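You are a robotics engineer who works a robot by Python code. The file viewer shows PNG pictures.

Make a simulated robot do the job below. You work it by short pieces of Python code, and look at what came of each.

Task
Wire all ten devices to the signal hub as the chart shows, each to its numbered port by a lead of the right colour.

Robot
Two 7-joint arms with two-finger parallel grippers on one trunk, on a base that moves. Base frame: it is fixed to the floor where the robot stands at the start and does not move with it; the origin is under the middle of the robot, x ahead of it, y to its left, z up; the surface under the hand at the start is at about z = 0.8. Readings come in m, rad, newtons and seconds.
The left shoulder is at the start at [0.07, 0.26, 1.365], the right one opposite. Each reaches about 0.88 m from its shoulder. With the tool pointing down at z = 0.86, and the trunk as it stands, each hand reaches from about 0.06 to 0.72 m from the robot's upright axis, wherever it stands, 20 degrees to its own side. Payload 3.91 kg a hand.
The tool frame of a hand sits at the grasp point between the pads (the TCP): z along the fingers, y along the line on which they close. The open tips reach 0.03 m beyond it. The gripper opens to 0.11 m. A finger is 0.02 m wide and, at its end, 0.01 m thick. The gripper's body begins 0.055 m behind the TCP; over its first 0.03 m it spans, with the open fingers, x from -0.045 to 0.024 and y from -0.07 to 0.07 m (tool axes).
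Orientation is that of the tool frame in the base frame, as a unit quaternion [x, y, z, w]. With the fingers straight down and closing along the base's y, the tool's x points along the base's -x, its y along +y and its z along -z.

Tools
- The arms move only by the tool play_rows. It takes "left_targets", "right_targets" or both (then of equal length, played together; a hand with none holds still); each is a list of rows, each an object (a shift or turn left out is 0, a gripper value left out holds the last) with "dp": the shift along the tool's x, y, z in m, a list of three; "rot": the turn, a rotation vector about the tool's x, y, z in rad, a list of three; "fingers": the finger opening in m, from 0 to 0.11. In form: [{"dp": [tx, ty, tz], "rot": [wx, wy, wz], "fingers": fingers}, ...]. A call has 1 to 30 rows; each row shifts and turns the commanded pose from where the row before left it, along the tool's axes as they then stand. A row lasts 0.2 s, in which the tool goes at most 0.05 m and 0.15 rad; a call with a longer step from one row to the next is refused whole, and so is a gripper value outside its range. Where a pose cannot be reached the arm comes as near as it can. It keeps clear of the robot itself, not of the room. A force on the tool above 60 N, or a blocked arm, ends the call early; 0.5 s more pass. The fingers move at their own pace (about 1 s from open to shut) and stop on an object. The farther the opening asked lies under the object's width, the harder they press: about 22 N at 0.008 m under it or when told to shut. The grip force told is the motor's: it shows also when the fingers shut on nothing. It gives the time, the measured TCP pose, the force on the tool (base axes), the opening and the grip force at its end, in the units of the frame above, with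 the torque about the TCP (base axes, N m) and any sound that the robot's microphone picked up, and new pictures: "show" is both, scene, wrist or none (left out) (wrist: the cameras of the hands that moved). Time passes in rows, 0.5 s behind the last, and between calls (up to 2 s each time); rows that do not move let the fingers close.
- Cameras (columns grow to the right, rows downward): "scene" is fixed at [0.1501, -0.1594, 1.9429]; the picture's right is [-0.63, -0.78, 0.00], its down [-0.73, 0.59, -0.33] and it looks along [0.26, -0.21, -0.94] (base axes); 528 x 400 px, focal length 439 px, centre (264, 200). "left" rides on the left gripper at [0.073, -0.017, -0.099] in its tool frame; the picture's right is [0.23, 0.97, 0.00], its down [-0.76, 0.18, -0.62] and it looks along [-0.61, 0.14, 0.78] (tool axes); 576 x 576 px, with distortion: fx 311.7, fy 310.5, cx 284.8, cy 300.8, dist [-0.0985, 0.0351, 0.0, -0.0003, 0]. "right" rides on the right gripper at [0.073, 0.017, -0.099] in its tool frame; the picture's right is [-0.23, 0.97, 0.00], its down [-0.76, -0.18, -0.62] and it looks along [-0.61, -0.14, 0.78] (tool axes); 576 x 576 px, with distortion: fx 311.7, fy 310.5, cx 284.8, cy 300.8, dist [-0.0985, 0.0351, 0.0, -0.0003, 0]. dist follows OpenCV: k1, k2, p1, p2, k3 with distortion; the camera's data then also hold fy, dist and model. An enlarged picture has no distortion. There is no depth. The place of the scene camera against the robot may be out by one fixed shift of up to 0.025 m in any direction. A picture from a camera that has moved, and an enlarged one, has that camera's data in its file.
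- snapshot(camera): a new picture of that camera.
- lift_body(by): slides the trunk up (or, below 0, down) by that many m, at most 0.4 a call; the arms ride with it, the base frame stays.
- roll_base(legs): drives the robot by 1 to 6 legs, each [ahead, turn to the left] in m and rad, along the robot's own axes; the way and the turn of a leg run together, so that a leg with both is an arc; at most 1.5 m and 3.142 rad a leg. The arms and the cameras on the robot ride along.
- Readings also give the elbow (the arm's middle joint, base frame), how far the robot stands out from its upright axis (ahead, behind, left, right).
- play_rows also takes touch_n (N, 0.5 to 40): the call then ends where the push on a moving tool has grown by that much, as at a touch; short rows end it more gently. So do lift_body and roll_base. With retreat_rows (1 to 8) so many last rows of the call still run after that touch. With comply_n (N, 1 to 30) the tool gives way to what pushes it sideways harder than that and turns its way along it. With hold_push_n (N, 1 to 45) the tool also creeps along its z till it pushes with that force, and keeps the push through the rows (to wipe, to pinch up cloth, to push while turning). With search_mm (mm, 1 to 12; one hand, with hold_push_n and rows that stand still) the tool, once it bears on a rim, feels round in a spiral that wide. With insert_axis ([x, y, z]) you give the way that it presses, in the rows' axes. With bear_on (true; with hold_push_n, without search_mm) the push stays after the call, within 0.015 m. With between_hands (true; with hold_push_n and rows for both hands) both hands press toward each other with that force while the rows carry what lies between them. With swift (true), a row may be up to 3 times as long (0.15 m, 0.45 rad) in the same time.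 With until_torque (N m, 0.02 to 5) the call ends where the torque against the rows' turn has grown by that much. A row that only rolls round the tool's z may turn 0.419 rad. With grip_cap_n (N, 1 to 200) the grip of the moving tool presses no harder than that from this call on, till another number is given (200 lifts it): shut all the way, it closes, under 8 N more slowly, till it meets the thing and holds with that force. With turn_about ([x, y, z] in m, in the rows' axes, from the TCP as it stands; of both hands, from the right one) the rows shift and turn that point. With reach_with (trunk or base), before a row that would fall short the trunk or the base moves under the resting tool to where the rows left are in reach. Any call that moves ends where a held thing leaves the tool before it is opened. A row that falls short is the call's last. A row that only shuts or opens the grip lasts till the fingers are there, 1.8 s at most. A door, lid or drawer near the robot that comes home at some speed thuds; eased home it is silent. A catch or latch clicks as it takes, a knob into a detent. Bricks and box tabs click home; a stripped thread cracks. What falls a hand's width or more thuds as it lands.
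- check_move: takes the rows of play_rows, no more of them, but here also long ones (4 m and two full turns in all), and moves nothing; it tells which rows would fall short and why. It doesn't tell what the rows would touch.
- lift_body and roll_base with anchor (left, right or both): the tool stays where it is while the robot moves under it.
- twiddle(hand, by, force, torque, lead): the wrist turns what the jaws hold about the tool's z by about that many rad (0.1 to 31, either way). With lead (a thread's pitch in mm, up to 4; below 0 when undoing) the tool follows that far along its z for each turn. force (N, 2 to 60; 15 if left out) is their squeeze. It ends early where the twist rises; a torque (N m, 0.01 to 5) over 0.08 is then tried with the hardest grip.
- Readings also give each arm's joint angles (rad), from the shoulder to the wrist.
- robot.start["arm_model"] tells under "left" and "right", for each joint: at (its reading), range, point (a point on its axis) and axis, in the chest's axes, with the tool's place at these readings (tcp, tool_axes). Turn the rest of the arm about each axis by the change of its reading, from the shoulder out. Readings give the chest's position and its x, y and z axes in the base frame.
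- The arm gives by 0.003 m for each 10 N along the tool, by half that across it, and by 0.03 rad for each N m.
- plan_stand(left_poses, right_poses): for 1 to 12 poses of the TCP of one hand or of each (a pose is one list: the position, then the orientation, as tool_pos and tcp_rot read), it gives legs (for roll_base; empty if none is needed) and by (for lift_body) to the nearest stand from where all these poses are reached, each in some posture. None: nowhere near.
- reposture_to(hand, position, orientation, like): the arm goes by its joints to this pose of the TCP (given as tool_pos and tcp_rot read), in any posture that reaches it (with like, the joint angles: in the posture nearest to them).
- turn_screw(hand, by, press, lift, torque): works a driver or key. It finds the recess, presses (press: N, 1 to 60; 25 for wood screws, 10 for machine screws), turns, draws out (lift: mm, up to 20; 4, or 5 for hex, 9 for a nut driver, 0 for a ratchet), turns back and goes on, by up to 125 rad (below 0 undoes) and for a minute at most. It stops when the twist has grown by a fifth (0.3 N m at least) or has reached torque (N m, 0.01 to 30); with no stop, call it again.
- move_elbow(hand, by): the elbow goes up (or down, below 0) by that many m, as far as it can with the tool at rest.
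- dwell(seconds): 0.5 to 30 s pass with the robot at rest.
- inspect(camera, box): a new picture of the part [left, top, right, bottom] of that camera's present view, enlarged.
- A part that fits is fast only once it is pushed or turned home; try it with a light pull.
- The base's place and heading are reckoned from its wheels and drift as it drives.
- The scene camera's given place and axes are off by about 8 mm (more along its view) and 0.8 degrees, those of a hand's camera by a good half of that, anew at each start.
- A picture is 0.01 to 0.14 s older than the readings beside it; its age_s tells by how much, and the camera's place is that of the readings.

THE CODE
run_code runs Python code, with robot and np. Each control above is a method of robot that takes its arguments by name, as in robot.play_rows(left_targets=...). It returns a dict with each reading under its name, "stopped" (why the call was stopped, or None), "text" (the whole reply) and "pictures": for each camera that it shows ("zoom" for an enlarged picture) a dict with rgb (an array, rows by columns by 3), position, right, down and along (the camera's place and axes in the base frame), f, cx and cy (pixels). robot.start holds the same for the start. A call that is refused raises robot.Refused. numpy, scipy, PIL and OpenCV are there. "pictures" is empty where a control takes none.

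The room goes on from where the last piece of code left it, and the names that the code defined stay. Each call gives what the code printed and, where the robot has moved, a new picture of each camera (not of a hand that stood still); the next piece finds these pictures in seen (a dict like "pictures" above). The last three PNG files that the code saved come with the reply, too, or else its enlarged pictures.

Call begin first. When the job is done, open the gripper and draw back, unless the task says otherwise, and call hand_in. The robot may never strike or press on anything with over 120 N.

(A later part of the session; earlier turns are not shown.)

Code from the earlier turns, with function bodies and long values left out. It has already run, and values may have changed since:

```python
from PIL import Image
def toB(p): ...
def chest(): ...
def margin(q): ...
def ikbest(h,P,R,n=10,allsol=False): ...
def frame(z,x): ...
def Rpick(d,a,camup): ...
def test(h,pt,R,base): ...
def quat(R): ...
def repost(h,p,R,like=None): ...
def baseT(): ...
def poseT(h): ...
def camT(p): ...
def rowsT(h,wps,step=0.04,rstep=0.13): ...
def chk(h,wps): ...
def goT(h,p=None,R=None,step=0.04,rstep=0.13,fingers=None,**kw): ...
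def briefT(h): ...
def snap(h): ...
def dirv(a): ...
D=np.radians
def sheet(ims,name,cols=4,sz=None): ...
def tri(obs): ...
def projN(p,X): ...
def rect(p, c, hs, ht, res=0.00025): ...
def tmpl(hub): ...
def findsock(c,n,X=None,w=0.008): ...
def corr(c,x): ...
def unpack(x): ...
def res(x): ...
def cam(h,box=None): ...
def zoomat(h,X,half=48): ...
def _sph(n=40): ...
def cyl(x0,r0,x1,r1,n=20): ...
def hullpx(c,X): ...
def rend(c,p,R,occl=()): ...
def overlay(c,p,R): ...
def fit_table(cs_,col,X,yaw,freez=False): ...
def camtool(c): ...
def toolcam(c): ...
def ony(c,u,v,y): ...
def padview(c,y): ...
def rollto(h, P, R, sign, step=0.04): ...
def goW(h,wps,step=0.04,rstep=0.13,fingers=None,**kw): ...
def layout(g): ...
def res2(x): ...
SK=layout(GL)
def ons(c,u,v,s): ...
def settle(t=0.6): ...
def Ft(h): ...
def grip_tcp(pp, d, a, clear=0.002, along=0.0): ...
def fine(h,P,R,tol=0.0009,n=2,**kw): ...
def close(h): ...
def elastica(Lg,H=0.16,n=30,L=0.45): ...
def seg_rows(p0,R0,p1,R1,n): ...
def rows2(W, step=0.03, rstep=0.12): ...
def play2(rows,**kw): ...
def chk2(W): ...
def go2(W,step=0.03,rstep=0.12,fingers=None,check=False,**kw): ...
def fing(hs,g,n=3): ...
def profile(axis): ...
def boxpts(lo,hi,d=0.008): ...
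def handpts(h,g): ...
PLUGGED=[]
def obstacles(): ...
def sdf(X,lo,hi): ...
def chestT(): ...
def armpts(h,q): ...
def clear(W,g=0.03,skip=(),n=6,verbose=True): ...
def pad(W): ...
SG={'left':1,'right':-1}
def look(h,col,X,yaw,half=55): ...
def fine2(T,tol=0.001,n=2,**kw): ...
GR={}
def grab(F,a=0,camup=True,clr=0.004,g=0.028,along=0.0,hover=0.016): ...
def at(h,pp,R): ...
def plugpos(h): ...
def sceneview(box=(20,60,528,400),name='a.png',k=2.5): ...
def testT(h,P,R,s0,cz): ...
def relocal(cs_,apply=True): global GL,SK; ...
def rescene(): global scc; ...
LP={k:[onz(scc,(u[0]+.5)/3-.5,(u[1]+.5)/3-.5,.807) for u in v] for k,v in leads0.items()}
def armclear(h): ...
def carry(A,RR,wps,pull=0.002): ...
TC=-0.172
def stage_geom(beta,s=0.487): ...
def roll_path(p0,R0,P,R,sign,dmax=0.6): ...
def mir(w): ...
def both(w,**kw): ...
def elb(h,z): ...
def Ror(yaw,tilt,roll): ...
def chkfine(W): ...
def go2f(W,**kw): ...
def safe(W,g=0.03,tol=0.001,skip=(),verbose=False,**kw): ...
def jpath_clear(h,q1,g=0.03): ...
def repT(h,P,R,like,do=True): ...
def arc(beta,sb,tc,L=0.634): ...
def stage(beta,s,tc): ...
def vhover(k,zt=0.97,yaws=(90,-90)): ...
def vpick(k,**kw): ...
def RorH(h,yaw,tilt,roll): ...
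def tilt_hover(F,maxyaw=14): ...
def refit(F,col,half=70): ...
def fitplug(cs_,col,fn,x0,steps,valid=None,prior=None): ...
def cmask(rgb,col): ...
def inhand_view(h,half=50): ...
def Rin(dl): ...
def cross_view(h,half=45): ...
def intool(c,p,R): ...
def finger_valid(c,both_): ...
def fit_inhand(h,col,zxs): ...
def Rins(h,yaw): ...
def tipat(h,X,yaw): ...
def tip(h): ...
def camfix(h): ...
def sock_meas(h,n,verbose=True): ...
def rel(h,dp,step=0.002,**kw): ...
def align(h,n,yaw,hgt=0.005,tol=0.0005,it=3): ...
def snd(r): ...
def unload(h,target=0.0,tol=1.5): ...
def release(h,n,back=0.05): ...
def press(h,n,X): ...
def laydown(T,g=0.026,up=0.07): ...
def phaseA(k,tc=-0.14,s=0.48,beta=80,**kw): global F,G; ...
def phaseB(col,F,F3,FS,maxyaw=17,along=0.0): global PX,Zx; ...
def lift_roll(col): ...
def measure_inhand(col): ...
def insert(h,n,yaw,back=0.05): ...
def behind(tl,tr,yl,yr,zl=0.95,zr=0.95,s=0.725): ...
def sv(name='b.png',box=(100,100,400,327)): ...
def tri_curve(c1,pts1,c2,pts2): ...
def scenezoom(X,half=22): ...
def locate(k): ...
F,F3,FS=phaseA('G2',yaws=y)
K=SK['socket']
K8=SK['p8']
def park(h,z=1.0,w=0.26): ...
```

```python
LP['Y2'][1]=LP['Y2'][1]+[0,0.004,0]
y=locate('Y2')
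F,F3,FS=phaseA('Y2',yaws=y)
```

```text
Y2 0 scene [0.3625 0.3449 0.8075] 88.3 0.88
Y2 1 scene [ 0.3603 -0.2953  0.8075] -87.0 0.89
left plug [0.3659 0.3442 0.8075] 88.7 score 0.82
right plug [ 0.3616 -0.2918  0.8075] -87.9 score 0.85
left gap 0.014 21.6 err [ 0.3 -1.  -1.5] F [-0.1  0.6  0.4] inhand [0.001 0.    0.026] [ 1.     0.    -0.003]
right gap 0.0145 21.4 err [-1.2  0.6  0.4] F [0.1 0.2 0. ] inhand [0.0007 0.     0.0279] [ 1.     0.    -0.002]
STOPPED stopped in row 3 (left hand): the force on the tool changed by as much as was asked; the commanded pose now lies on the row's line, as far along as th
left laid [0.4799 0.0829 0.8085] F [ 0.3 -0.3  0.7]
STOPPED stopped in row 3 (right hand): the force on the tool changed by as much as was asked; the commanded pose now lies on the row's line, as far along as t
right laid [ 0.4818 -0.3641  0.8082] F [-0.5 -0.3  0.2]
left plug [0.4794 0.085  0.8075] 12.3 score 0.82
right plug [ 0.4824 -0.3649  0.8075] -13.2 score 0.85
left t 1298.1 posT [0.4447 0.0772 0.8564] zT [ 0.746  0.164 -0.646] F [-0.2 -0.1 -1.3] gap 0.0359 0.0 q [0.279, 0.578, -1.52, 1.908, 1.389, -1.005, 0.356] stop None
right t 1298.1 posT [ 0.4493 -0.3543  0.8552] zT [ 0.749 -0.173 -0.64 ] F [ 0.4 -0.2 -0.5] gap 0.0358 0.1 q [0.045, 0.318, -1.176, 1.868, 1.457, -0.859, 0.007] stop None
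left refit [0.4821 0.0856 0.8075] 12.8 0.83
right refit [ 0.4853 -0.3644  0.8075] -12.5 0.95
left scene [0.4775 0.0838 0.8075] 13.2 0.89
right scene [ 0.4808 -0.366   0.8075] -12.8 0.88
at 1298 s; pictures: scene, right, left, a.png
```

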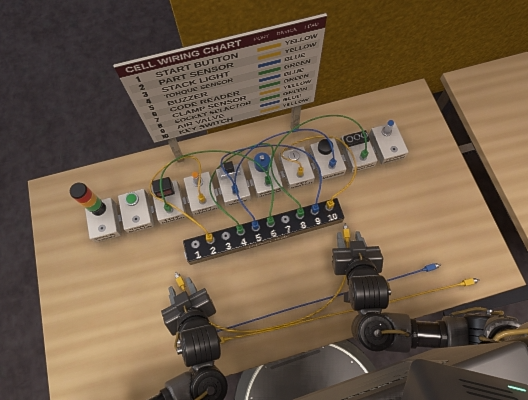

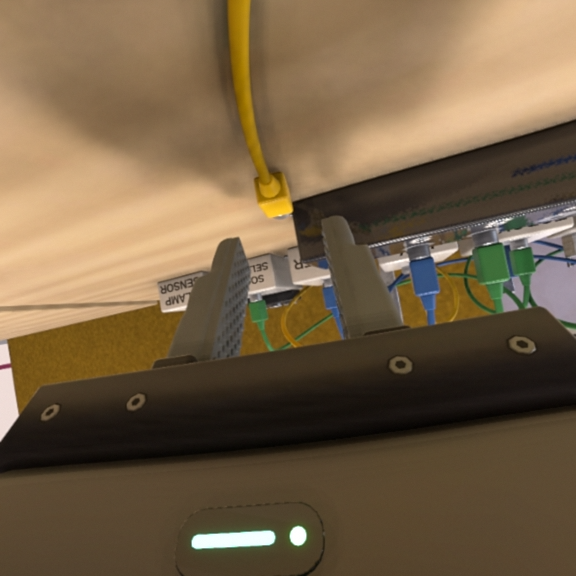

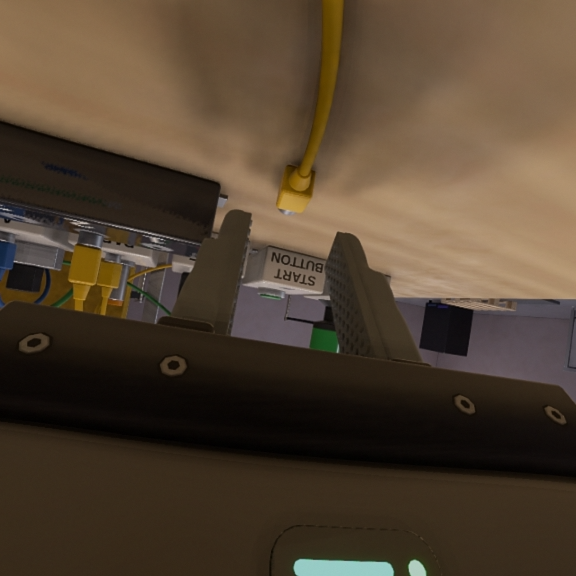

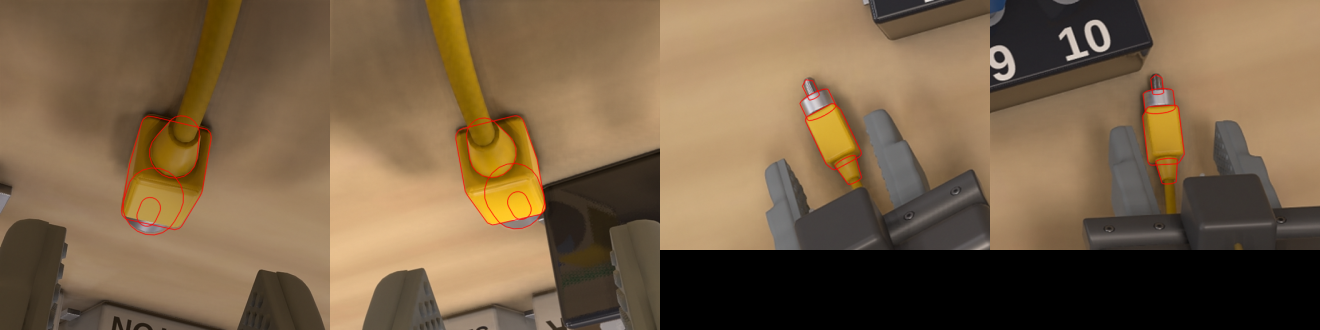

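```python
phaseB('Y',F,F3,FS)
behind(-0.26,-0.555,-12,8,1.0,0.96)
K=SK['clamp']
safe({'right':[tipat('right',K+[0,0,0.11],8),tipat('right',K+[0,0,0.008],8)],'left':[tipat('left',[0.66,-0.25,1.0],-8),tipat('left',[0.60,-0.23,0.99],-5)]},0.015,step=0.012,verbose=True); settle(); sv(box=(160,90,460,317))
```

```text
left gap 0.0138 21.8 err [-0.2 -0.8 -0. ] F [-0.8 -0.4 -0.6] inhand [0.0025 0.     0.0296] [-0.644  0.     0.765]
right gap 0.0141 21.2 err [-1.3  1.8 -0. ] F [-1.1 -1.1  0.4] inhand [0.0017 0.     0.0306] [-0.643  0.     0.766]
left inhand [0.0015 0.     0.0281] angle 38.9 was [0.0025 0.     0.0296] 40.1
right inhand [0.0031 0.     0.0283] angle 39.6 was [0.0017 0.     0.0306] 40.0
  clear right [(0.0281, 'clamp'), (0.0296, 'clamptop'), (0.0472, 'socket')] arm (0.169, 'plug_socket')
  clear left [(0.0813, 'chart'), (0.1159, 'torquetop'), (0.1275, 'plug_p8')] arm (0.168, 'chart')
  hands apart 0.208
at 1334 s; pictures: scene, right, left, a.png, b.png
```

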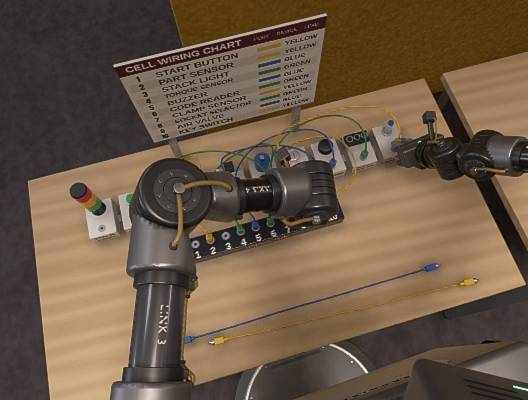

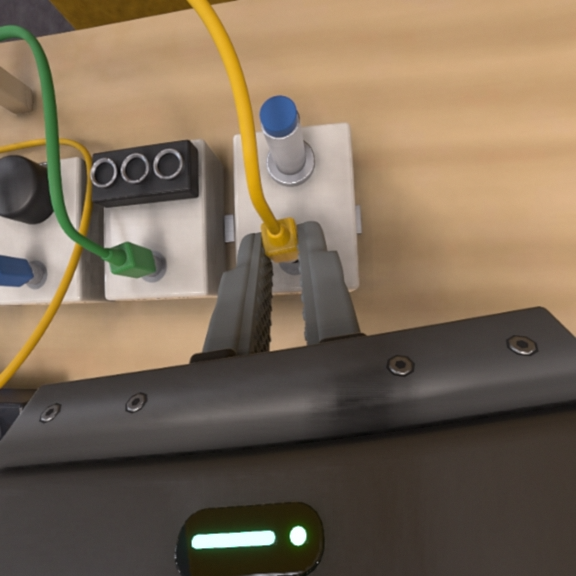

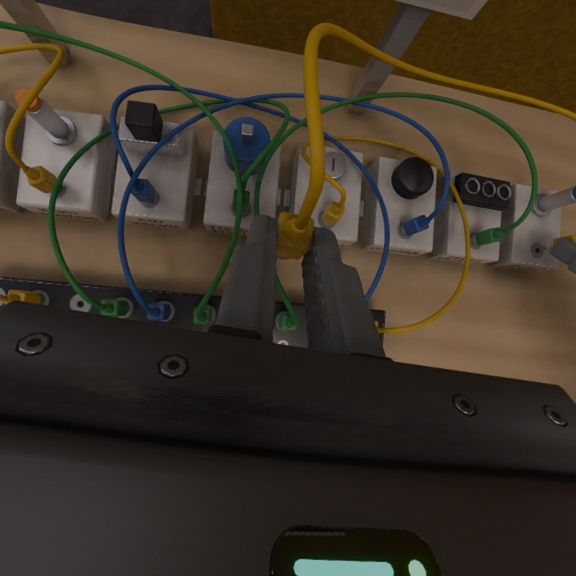

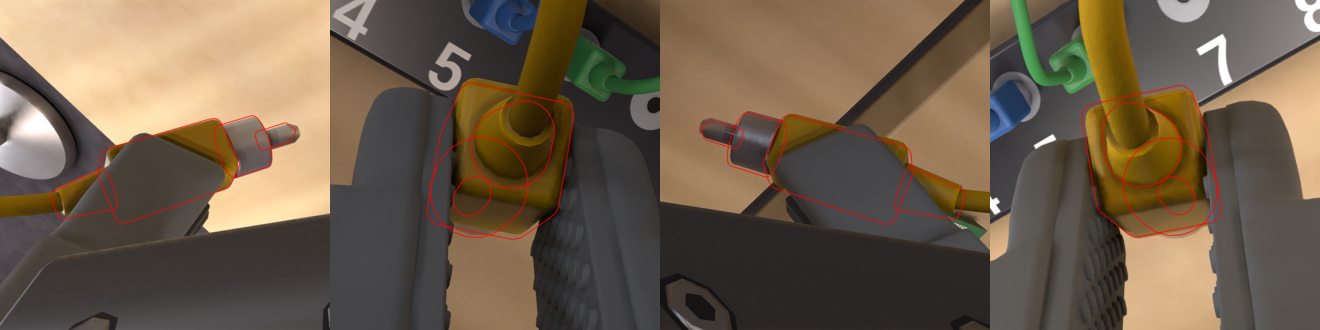

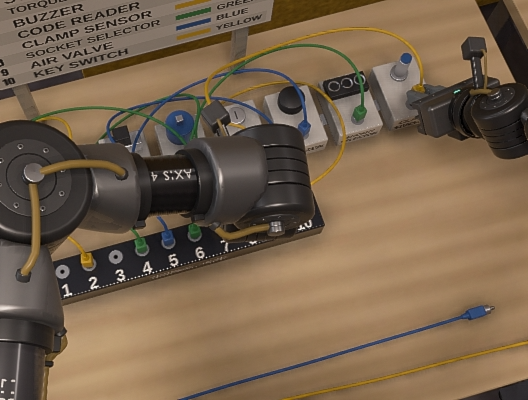

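```python
insert('right','clamp',8); park('right',w=0.38)
K=SK['p7']
safe({'left':[tipat('left',[0.53,-0.218,0.97],-3),tipat('left',K+[-0.028,0.001,0.05],-3),tipat('left',K+[-0.02,0.001,0.010],-3)]},0.015,step=0.012,verbose=True); settle()
safe({'left':[tipat('left',K+[0,0,0.007],-3)]},0.015,step=0.005,touch_n=4); settle(); briefT('left')
Image.fromarray(cam('left',[170,120,410,360])['rgb']).save('b.png')
```

```text
no sockets seen
  align err mm [-0.6 -1.5 -3.9] ang 0.2
no sockets seen
  align err mm [-0.9 -0.2  0.2] ang 0.2
no sockets seen
  align err mm [-0.2 -0.4  1.9] ang 0.2
  entry [-0.7  0.2 -0.5] [-0.3 -0.   0.5]
    [-0.4 -0.6 -2.2] [ 0.2 -0.1  3.7] 
    [-0.7 -0.2 -2.7] [-1.7  0.5  4.2] 
    [-1.9 -0.1 -4.4] [-1.7 -0.7  6.4] 
    [-1.   0.2 -6.1] [-1.   0.4  8.8] 
    [-0.9 -0.5 -5.1] [-1.5 -0.1 11.2] 
    [  1.1   0.7 -10.1] [-1.7  1.1  8.6] ['heard: snap']
    [  1.1   0.4 -10.5] [-1.7 -0.7  9.6] 
    [  1.2   0.4 -10.5] [-2.5 -1.7 14. ] 
clamp snap True
  pull test F [-0.4  0.7 -1.9] rise mm 0.0
  clear left [(0.0121, 'plug_p6'), (0.0138, 'plug_p8'), (0.0311, 'hub')] arm (0.162, 'plug_p6')
  hands apart 0.225
left t 1366.7 posT [ 0.535  -0.216   0.8993] zT [ 0.624 -0.031 -0.781] F [ 0.5 -0.4 -0.1] gap 0.0138 21.8 q [1.258, -0.208, -2.065, 1.45, -1.127, -0.929, 0.021] stop None
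at 1367 s; pictures: scene, right, left, b.png
```

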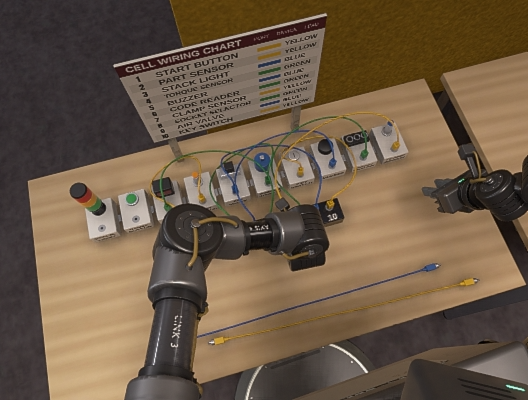

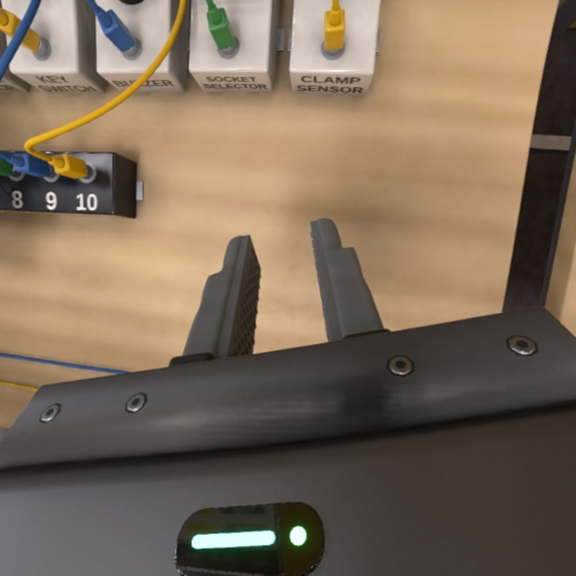

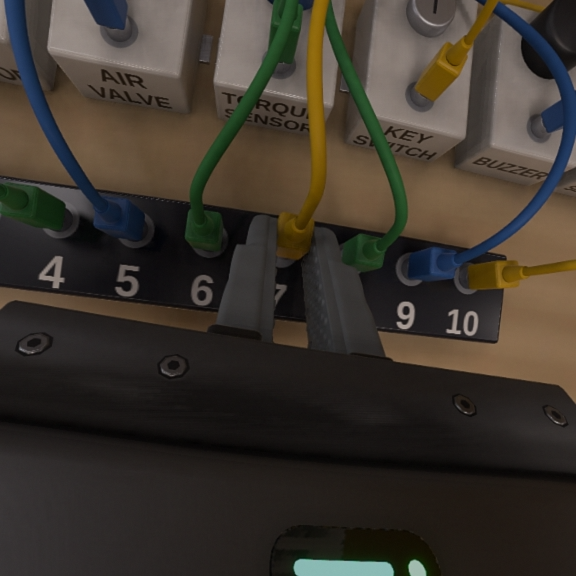

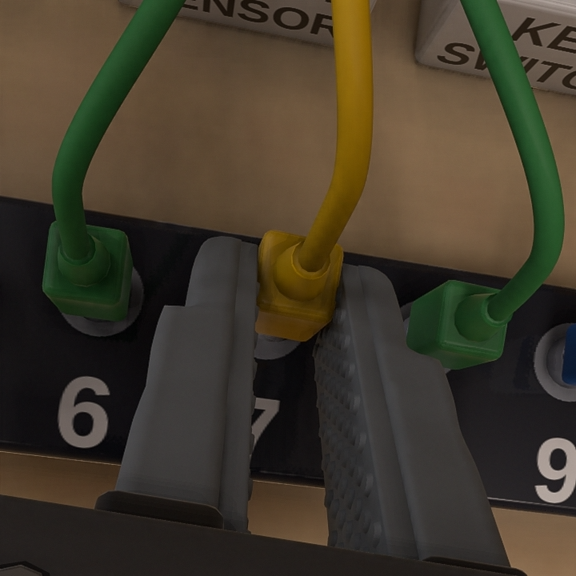

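```python
def release(h,n,back=0.05):
    z0=tip(h)[2]; unload(h,-3.0,1.0); print('  pull test F',Ft(h).round(1),'rise mm',round((tip(h)[2]-z0)*1000,1))
    if tip(h)[2]-z0>0.0028: raise RuntimeError('came out')
    unload(h); fing([h],0.023); PLUGGED.append(n)
    p,R=poseT(h); goT(h,p-back*R[:,2],R,step=0.01,touch_n=6)
insert('left','p7',-3); park('left'); sv(box=(160,90,460,317))
```

```text
no sockets seen
  align err mm [ 2.1 -0.9 -2.5] ang 0.2
no sockets seen
  align err mm [ 0.4  1.  -0.4] ang 0.3
no sockets seen
  align err mm [-0.5  0.2 -0.3] ang 0.3
no sockets seen
  align err mm [ 0.8 -1.6  1.1] ang 0.3
  entry [-1.2  0.3 -0.6] [ 2.1 -1.4  4.3]
    [-1.3  1.3 -3.3] [ 1.2 -0.2  5.7] 
    [-1.2  0.9 -3.4] [-0.5  1.4  9.4] 
    [-1.3 -0.2 -4.2] [-1.7 -0.7 11.9] 
    [-1.1  0.2 -8.2] [-0.5 -0.3  8.3] ['heard: snap']
    [-2.1  0.5 -6.7] [-1.  -0.7 12.3] 
p7 snap True
  pull test F [-0.2  0.3 -2.2] rise mm 0.0
at 1389 s; pictures: scene, left, b.png
```

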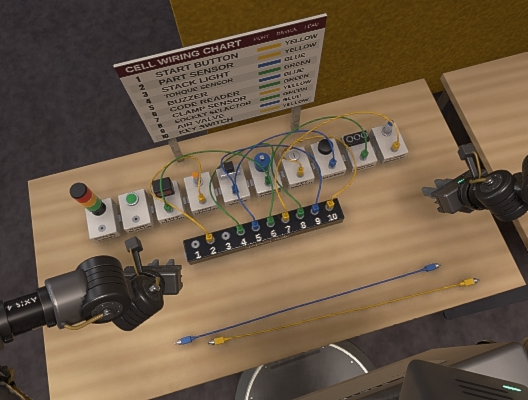

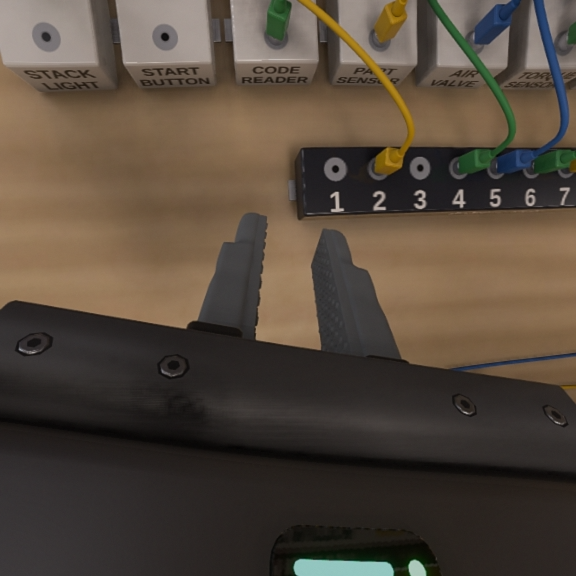

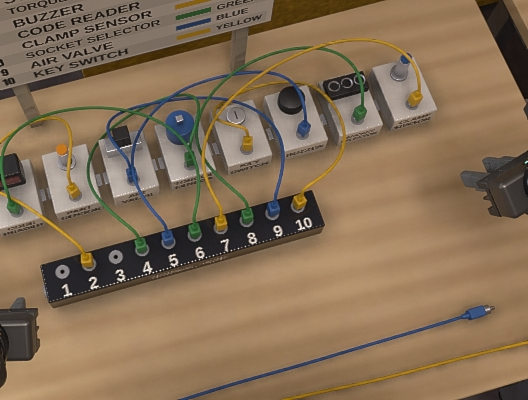

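```python
y=locate('B1')
F,F3,FS=phaseA('B1',yaws=y)
```

```text
B1 0 scene [0.3346 0.0997 0.8075] 89.8 0.8
B1 1 scene [ 0.3368 -0.5417  0.8075] -88.2 0.82
left plug [0.3365 0.0998 0.8075] 91.7 score 0.76
right plug [ 0.3368 -0.5381  0.8075] -90.9 score 0.78
left gap 0.014 21.9 err [ 0.9 -0.6 -2.3] F [ 0.4 -0.2 -0.9] inhand [0.0005 0.     0.0252] [1.    0.    0.004]
right gap 0.014 22.0 err [ 1.5  0.6 -1.9] F [-0.9 -0.5  0.1] inhand [0.0008 0.     0.0256] [ 1.     0.    -0.005]
STOPPED stopped in row 3 (left hand): the force on the tool changed by as much as was asked; the commanded pose now lies on the row's line, as far along as th
left laid [0.4799 0.0838 0.806 ] F [ 0.5 -0.6 -0.6]
STOPPED stopped in row 3 (right hand): the force on the tool changed by as much as was asked; the commanded pose now lies on the row's line, as far along as t
right laid [ 0.4804 -0.3624  0.8099] F [ 0.9 -0.8  0.7]
left plug [0.4815 0.0831 0.8075] 11.6 score 0.83
right plug [ 0.4803 -0.3633  0.8075] -12.3 score 0.83
left t 1421.0 posT [0.4458 0.0771 0.8566] zT [ 0.749  0.15  -0.646] F [-0.2  0.   0. ] gap 0.036 0.0 q [0.367, 0.585, -1.655, 1.902, 1.449, -1.038, 0.403] stop None
right t 1421.0 posT [ 0.4454 -0.3547  0.8553] zT [ 0.748 -0.158 -0.645] F [-0.9  0.9  0.4] gap 0.036 0.0 q [0.042, 0.332, -1.185, 1.887, 1.456, -0.866, -0.005] stop None
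left refit [0.4823 0.0843 0.8075] 14.8 0.87
right refit [ 0.4843 -0.3637  0.8075] -13.0 0.9
left scene [0.4781 0.0838 0.8075] 13.0 0.79
right scene [ 0.4802 -0.3659  0.8075] -12.4 0.81
at 1421 s; pictures: scene, right, left, a.png
```

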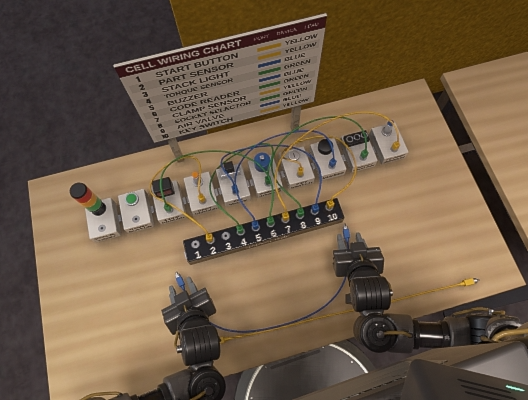

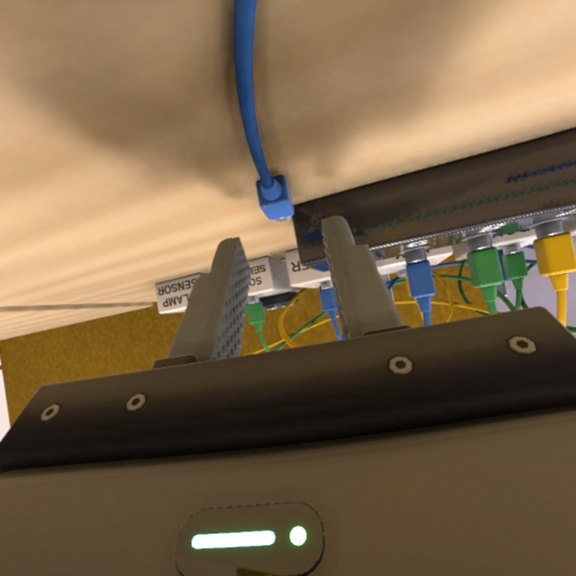

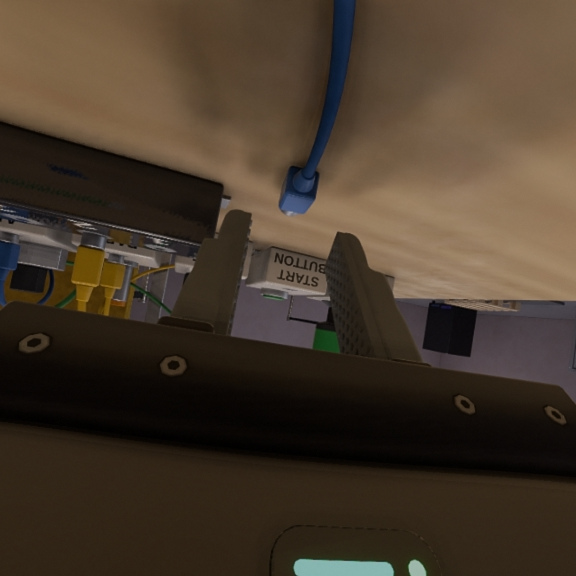

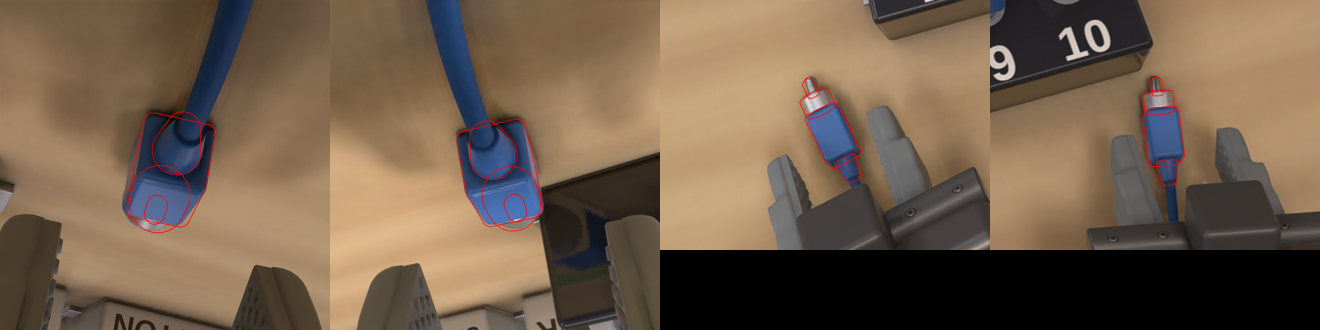

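```python
phaseB('B',F,F3,FS)
behind(0.16,-0.06,-8,15,0.96,1.0,s=0.72)
K=SK['stack']
W={'left':[tipat('left',[0.65,0.17,0.92],-8),tipat('left',K+[-0.02,0,0.04],-8),tipat('left',K+[0,0,0.008],-8)],'right':[tipat('right',[0.66,-0.05,1.0],12),tipat('right',[0.62,-0.05,0.99],8),tipat('right',[0.61,-0.05,0.985],5)]}
safe(W,0.015,step=0.012,verbose=True); settle(); sv(box=(40,100,340,327))
clear({'left':[tipat('left',K+[0,0,-0.011],-8)]},0.023)
```

```text
left gap 0.0138 21.6 err [ 0.5 -1.1 -0.3] F [-0.4  0.1  0.6] inhand [0.0028 0.     0.0289] [-0.64   0.     0.769]
right gap 0.014 21.8 err [ 0.  -1.3 -1.2] F [0.1 0.5 0.4] inhand [0.0019 0.     0.0283] [-0.647  0.     0.762]
left inhand [0.0026 0.     0.0277] angle 39.6 was [0.0028 0.     0.0289] 39.8
right inhand [0.0028 0.     0.0284] angle 39.7 was [0.0019 0.     0.0283] 40.3
  clear left [(0.0203, 'stacktop'), (0.028, 'stack'), (0.047, 'start')] arm (0.12, 'stacktop')
  clear right [(0.0841, 'chart'), (0.1092, 'airtop'), (0.1199, 'parttop')] arm (0.173, 'chart')
  hands apart 0.135
  clear left [(0.009, 'stack'), (0.0198, 'stacktop'), (0.035, 'start')] arm (0.114, 'stacktop')
  hands apart 0.211
at 1458 s; pictures: scene, right, left, a.png, b.png
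```

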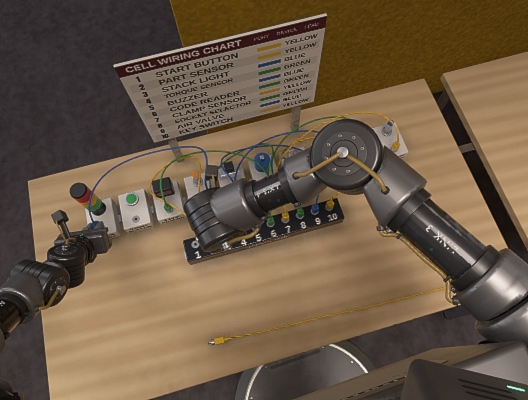

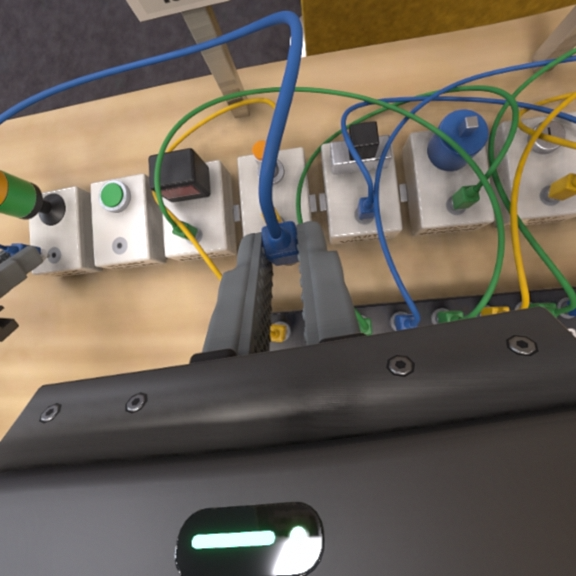

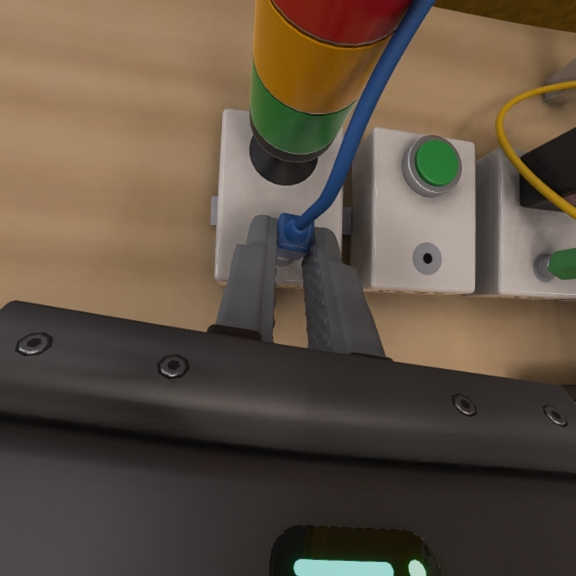

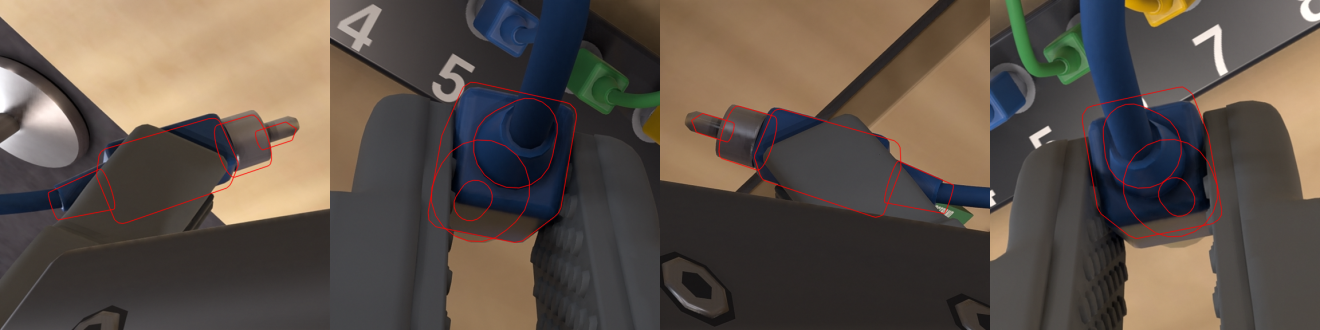

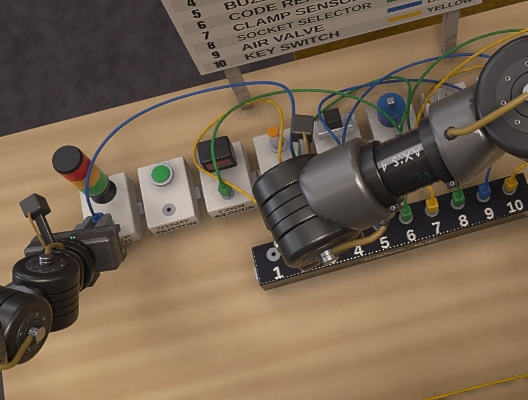

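```python
insert('left','stack',-8); park('left',w=0.40)
GR['right']=(GR['right'][0]+0.001*np.array([-0.766,0,-0.643]),GR['right'][1])
K=SK['p3']
W={'right':[tipat('right',[0.53,-0.06,0.97],4),tipat('right',K+[-0.028,-0.001,0.05],4),tipat('right',K+[-0.02,-0.001,0.010],4)]}
print(chkfine({'right':W['right']+[tipat('right',K+[0,0,-0.016],4)]}))
safe(W,0.015,step=0.012,verbose=True); settle()
safe({'right':[tipat('right',K+[0,0,0.007],4)]},0.015,step=0.005,touch_n=4); settle(); briefT('right')
```

```text
seen ['start'] shift [ 0.5 -0.2  0.3] res 0.1
  align err mm [ 1.7 -0.1 -2.1] ang 0.1
  seen ['start'] shift [ 0.2 -0.1  0.1] res 0.0
  align err mm [-0.4  0.2 -0.9] ang 0.1
  entry [ 1.9  0.3 -1.2] [0.5 0.2 1.8]
    [ 0.2 -0.5 -2.6] [-0.8 -0.2  4.3] 
    [ 1.8 -0.9 -3.1] [-2.1 -0.2  6.2] 
    [ 0.6  0.3 -4. ] [-1.8 -0.4  8.7] 
    [ 2.8 -1.5 -4.3] [-1.2 -0.5 10.4] 
    [ 0.4  0.3 -7.3] [-0.2  0.   8.5] ['heard: snap']
    [ 1.9  0.2 -8.6] [-0.   0.3 11.3] 
    [ 1.9  0.2 -8.6] [-1.6  1.  14.2] 
stack snap True
  pull test F [-0.3 -0.6 -2.4] rise mm -0.7
every row is in reach
  clear right [(0.0123, 'plug_p4'), (0.0138, 'plug_p2'), (0.0303, 'hub')] arm (0.162, 'plug_p4')
  hands apart 0.181
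right t 1487.8 posT [ 0.5362 -0.0593  0.8962] zT [ 0.64   0.042 -0.768] F [ 0.1 -0.5 -0.4] gap 0.014 22.1 q [1.182, -0.295, -1.99, 1.246, -1.134, -0.953, -0.054] stop None
at 1488 s; pictures: scene, right, left
```

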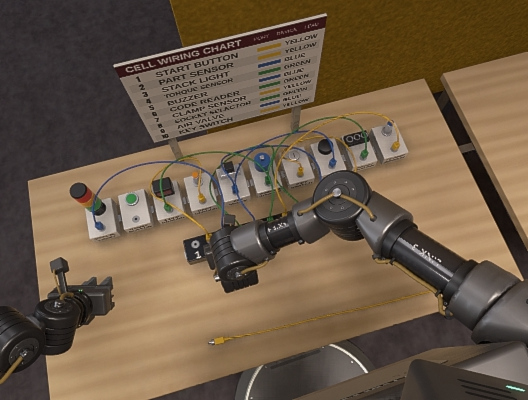

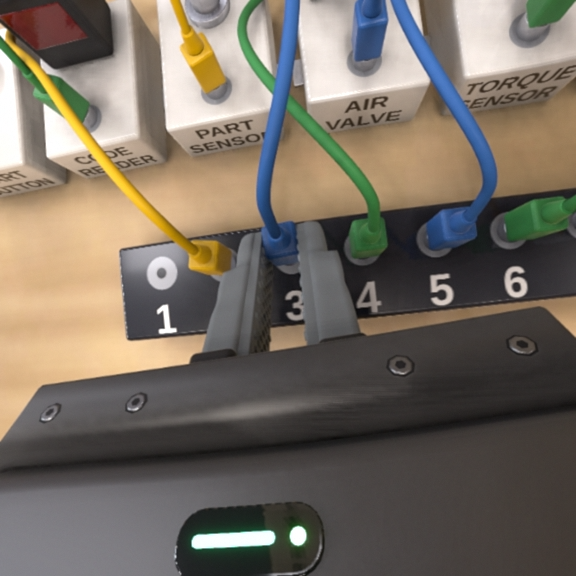

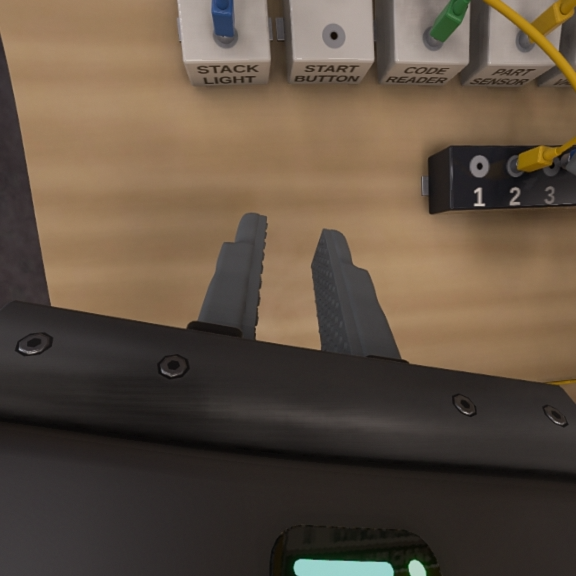

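```python
insert('right','p3',4)
K=SK['p1']
for yaw in (5,15,25,35):
    W={'right':[tipat('right',[0.52,-0.03,0.96],yaw),tipat('right',K+[-0.025,0,0.03],yaw),tipat('right',K+[0,0,0.007],yaw),tipat('right',K+[0,0,-0.011],yaw)]}
    print(yaw,chkfine(W)[:300]); clear(W,0.023,skip=('hub','plug_p3'))
park('right'); sv(box=(40,100,340,327))
```

```text
no sockets seen
  align err mm [-0.   0.3 -0.5] ang 0.2
  entry [ 0.1 -0.  -1.8] [2.  1.8 3.6]
    [ 0.6  0.2 -3.2] [0.7 0.4 5.2] 
    [ 1.2 -0.1 -4.8] [0.4 0.2 8.2] 
    [ 2.4  0.7 -4.9] [ 0.4  1.6 10.3] 
    [ 1.1 -0.4 -6.6] [-0.4 -0.3  9.1] ['heard: snap']
    [  0.6  -0.7 -10.4] [1.8 0.3 8.9] 
    [  0.6  -0.7 -10.4] [-1.2 -2.3 18.1] 
p3 snap True
  pull test F [ 0.3 -0.9 -3. ] rise mm 0.1
5 right hand would fall short: row 3, 5 (row 3: joint 2, 5 at its end (1 is at the shoulder); short by 0.028 m and 0.0 rad; the last pose is in reach with the trunk moved by -0.05 m; with reach_with the robot looks for a place from which the rows are in reach)
  clear right [(0.0028, 'plug_p2'), (0.0341, 'plug_p4'), (0.0503, 'table')] arm (0.131, 'plug_p2')
  hands apart 0.114
15 every row is in reach
  clear right [(0.0002, 'plug_p2'), (0.0337, 'plug_p4'), (0.0503, 'table')] arm (0.128, 'plug_p2')
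  hands apart 0.127
25 every row is in reach
  clear right [(-0.0009, 'plug_p2'), (0.0333, 'plug_p4'), (0.0503, 'table')] arm (0.124, 'plug_p2')
  hands apart 0.138
35 every row is in reach
  clear right [(-0.0042, 'plug_p2'), (0.0328, 'plug_p4'), (0.0503, 'table')] arm (0.116, 'plug_p3')
  hands apart 0.15
at 1510 s; pictures: scene, right, b.png
```

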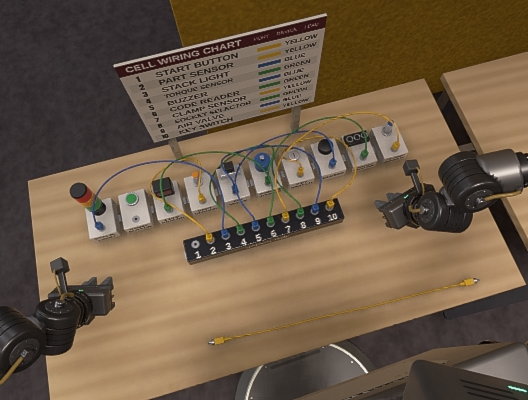

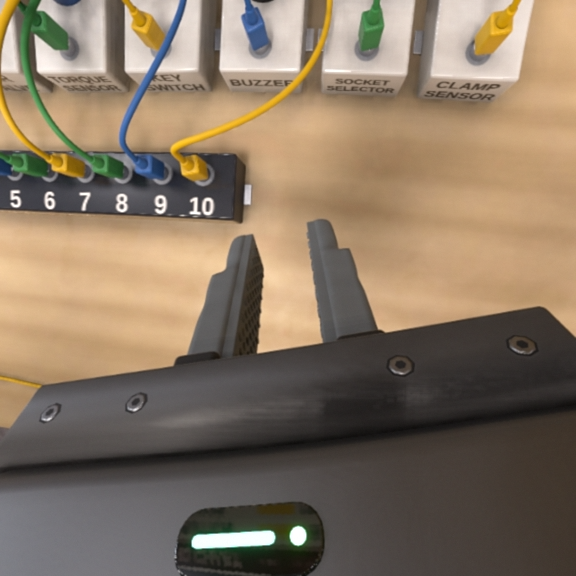

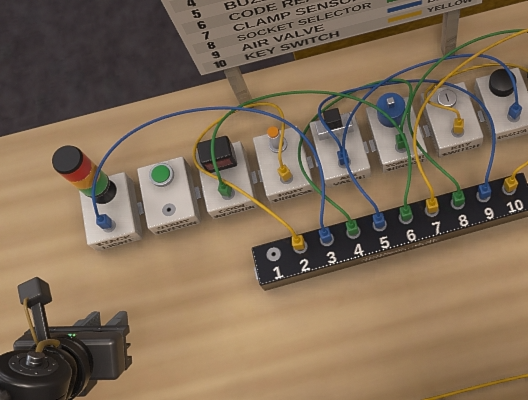

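```python
LP['Y3'][1]=LP['Y3'][1]+[0,0.005,0]
y=locate('Y3')
F,F3,FS=phaseA('Y3',yaws=y)
```

```text
Y3 0 scene [0.3112 0.0211 0.8075] 86.5 0.87
Y3 1 scene [ 0.2758 -0.6182  0.8075] -93.0 0.91
left plug [0.3139 0.0215 0.8075] 86.5 score 0.84
right plug [ 0.2747 -0.6145  0.8075] -93.8 score 0.85
left gap 0.014 21.9 err [-0.5  0.1  0.3] F [0.1 0.  0.6] inhand [-0.0002  0.      0.0278] [1.    0.    0.004]
right gap 0.0143 21.9 err [0.4 0.  0.2] F [-0.2 -0.3  0.1] inhand [-0.      0.      0.0277] [1.    0.    0.003]
left laid [0.4814 0.0828 0.807 ] F [ 0.5 -0.3  0.2]
STOPPED stopped in row 3 (right hand): the force on the tool changed by as much as was asked; the commanded pose now lies on the row's line, as far along as t
right laid [ 0.4805 -0.3626  0.8097] F [ 0.2 -0.6  0.7]
left plug [0.4835 0.0821 0.8075] 14.2 score 0.74
right plug [ 0.4817 -0.3639  0.8075] -13.5 score 0.88
left t 1546.8 posT [0.4486 0.0763 0.8564] zT [ 0.743  0.179 -0.645] F [0.4 0.3 1.1] gap 0.0359 0.0 q [0.291, 0.553, -1.525, 1.894, 1.442, -1.023, 0.326] stop None
right t 1546.8 posT [ 0.4488 -0.3567  0.8551] zT [ 0.744 -0.18  -0.644] F [-0.6 -0.6 -0.3] gap 0.0359 0.0 q [0.035, 0.305, -1.155, 1.878, 1.468, -0.857, -0.028] stop None
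left refit [0.4871 0.0844 0.8075] 14.4 0.84
right refit [ 0.4879 -0.366   0.8075] -12.8 0.97
left scene [0.4811 0.0828 0.8075] 14.7 0.9
right scene [ 0.4807 -0.3658  0.8075] -13.8 0.89
at 1547 s; pictures: scene, right, left, a.png
```

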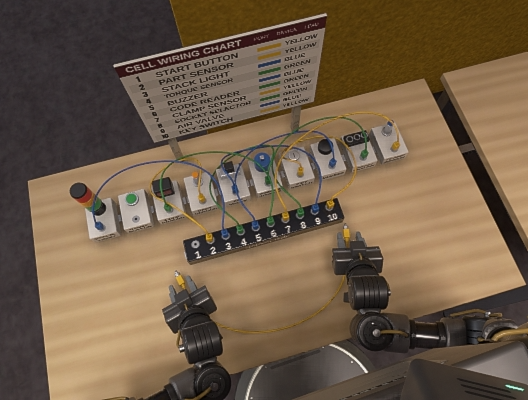

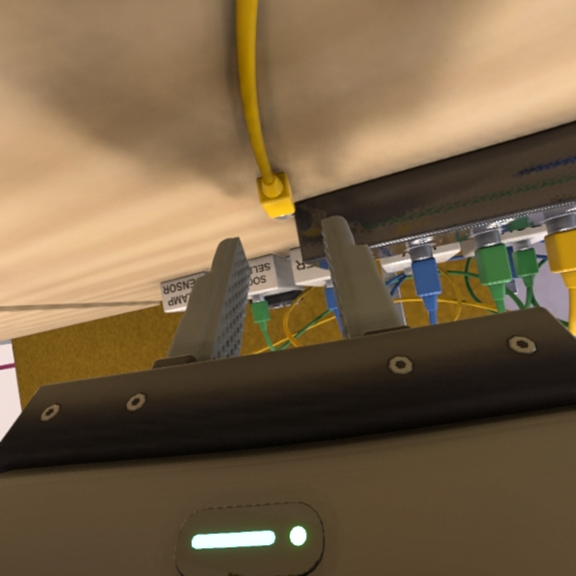

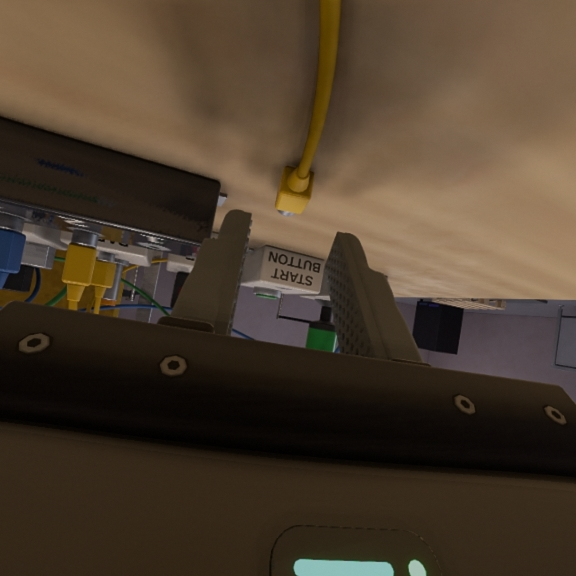

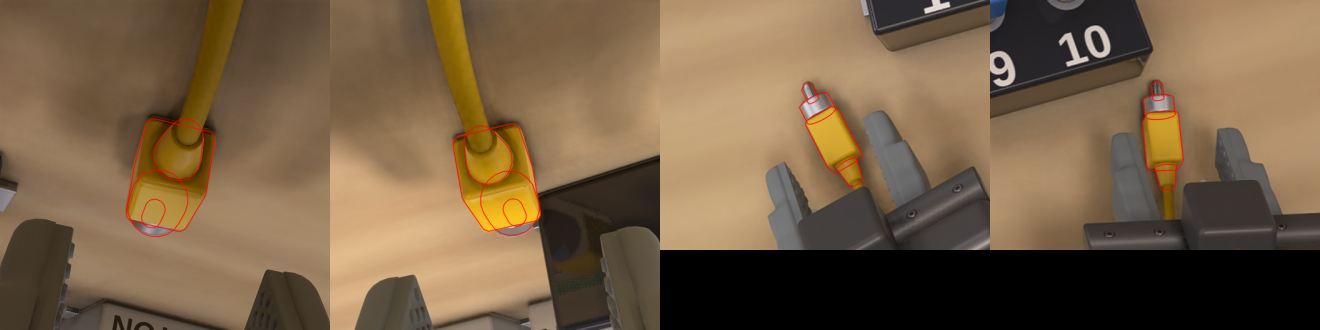

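```python
phaseB('Y',F,F3,FS)
behind(0.155,-0.055,-8,15,0.985,1.0,s=0.72)
K=SK['start']
W={'left':[tipat('left',[0.655,0.157,0.97],-8),tipat('left',K+[-0.008,0,0.04],-8),tipat('left',K+[0,0,0.008],-8)],'right':[tipat('right',[0.66,-0.05,1.0],15),tipat('right',[0.62,-0.05,0.99],15),tipat('right',[0.61,-0.05,0.985],15)]}
safe(W,0.015,step=0.012,verbose=True); settle(); sv(box=(40,100,340,327))
clear({'left':[tipat('left',K+[0,0,-0.011],-8)]},0.023)
```

```text
left gap 0.014 21.8 err [-0.9 -0.4 -0.5] F [-0.7 -0.7 -0.3] inhand [0.0019 0.     0.0297] [-0.64   0.     0.768]
right gap 0.0137 22.1 err [-1.4 -0.7  0.7] F [-0.7  0.3  0.5] inhand [0.0028 0.     0.0306] [-0.638  0.     0.77 ]
left inhand [0.0016 0.     0.0277] angle 38.8 was [0.0019 0.     0.0297] 39.8
right inhand [0.0029 0.     0.0302] angle 39.9 was [0.0028 0.     0.0306] 39.6
  clear left [(0.0287, 'start'), (0.0324, 'starttop'), (0.0458, 'stack')] arm (0.125, 'stacktop')
  clear right [(0.0862, 'chart'), (0.1105, 'airtop'), (0.1207, 'parttop')] arm (0.174, 'chart')
  hands apart 0.121
  clear left [(0.0097, 'start'), (0.0218, 'starttop'), (0.0331, 'stack')] arm (0.119, 'stacktop')
  hands apart 0.134
at 1582 s; pictures: scene, right, left, a.png, b.png
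```

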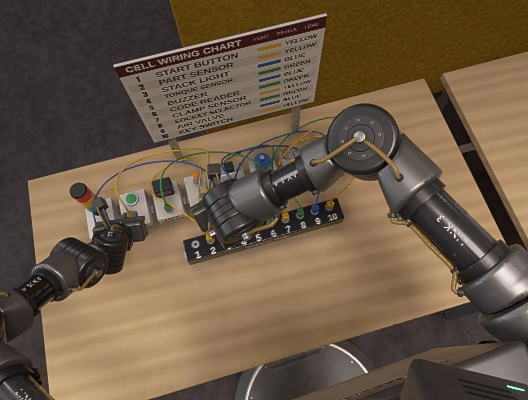

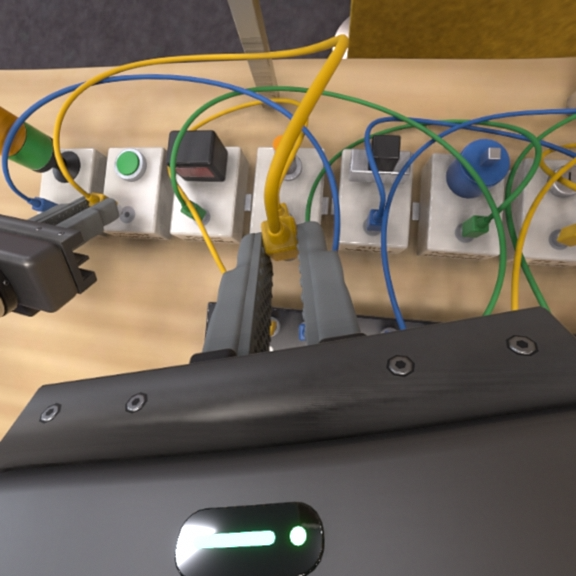

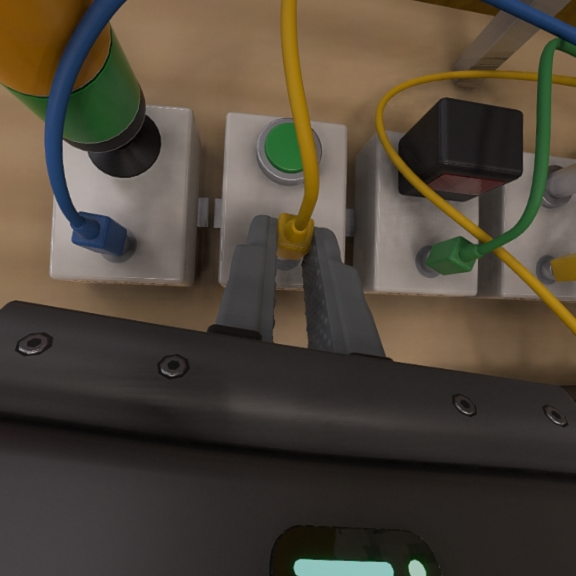

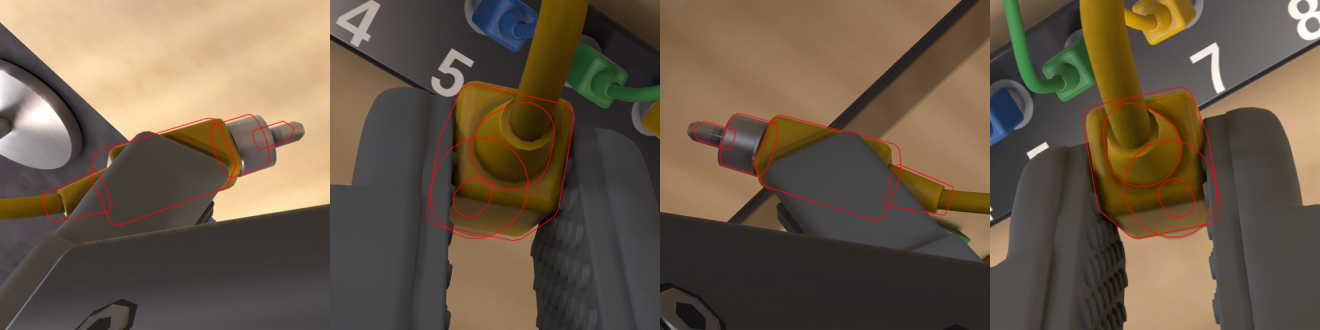

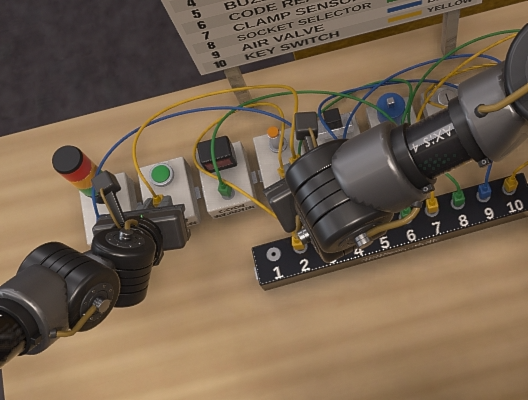

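```python
insert('left','start',-8); park('left',w=0.45)
K=SK['p1']; yaw=18
W={'right':[tipat('right',[0.54,0.0,0.975],yaw),tipat('right',K+[-0.03,0.0,0.06],yaw),tipat('right',K+[-0.022,0.0,0.010],yaw)]}
print(chkfine({'right':W['right']+[tipat('right',K+[0,0,-0.016],yaw)]}))
safe(W,0.015,step=0.012,verbose=True); settle()
safe({'right':[tipat('right',K+[0,0,0.007],yaw)]},0.015,step=0.005,touch_n=4); settle(); briefT('right'); print(tip('right')-K)
clear({'right':[tipat('right',K+[0,0,-0.011],yaw)]},0.023)
```

```text
no sockets seen
  align err mm [-0.4 -2.5 -3.7] ang 0.3
no sockets seen
  align err mm [-0.3  0.5  0.8] ang 0.3
no sockets seen
  align err mm [-0.2  0.4  0.8] ang 0.3
  entry [-0.3 -1.  -0.8] [1.3 1.3 5.7]
    [ 0.7  0.3 -2.1] [1.7 0.9 6.1] 
    [ 0.9 -1.1 -3.9] [1.3 2.1 7.8] 
    [-0.3 -0.1 -3.6] [ 0.7  1.4 10. ] 
    [ 0.5  0.6 -6. ] [ 1.3  1.8 11.7] 
    [ 0.2  0.8 -8.6] [ 1.2  2.1 10.1] ['heard: snap']
    [ 0.2  1.  -8.8] [ 0.9  1.6 12.3] 
start snap True
  pull test F [ 0.1 -2.7 -4. ] rise mm 0.1
every row is in reach
  clear right [(0.0151, 'plug_p2'), (0.0316, 'hub'), (0.0522, 'plug_p3')] arm (0.16, 'plug_p2')
  hands apart 0.173
right t 1613.3 posT [0.5337 0.0152 0.8983] zT [ 0.611  0.198 -0.767] F [ 0.4  0.6 -0.5] gap 0.0137 22.3 q [1.122, -0.332, -1.909, 1.134, -0.833, -0.934, -0.602] stop None
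[-0.0012 -0.0004  0.0063]
  clear right [(0.0004, 'plug_p2'), (0.0106, 'hub'), (0.0373, 'plug_p3')] arm (0.13, 'plug_p2')
  hands apart 0.19
at 1613 s; pictures: scene, right, left
```

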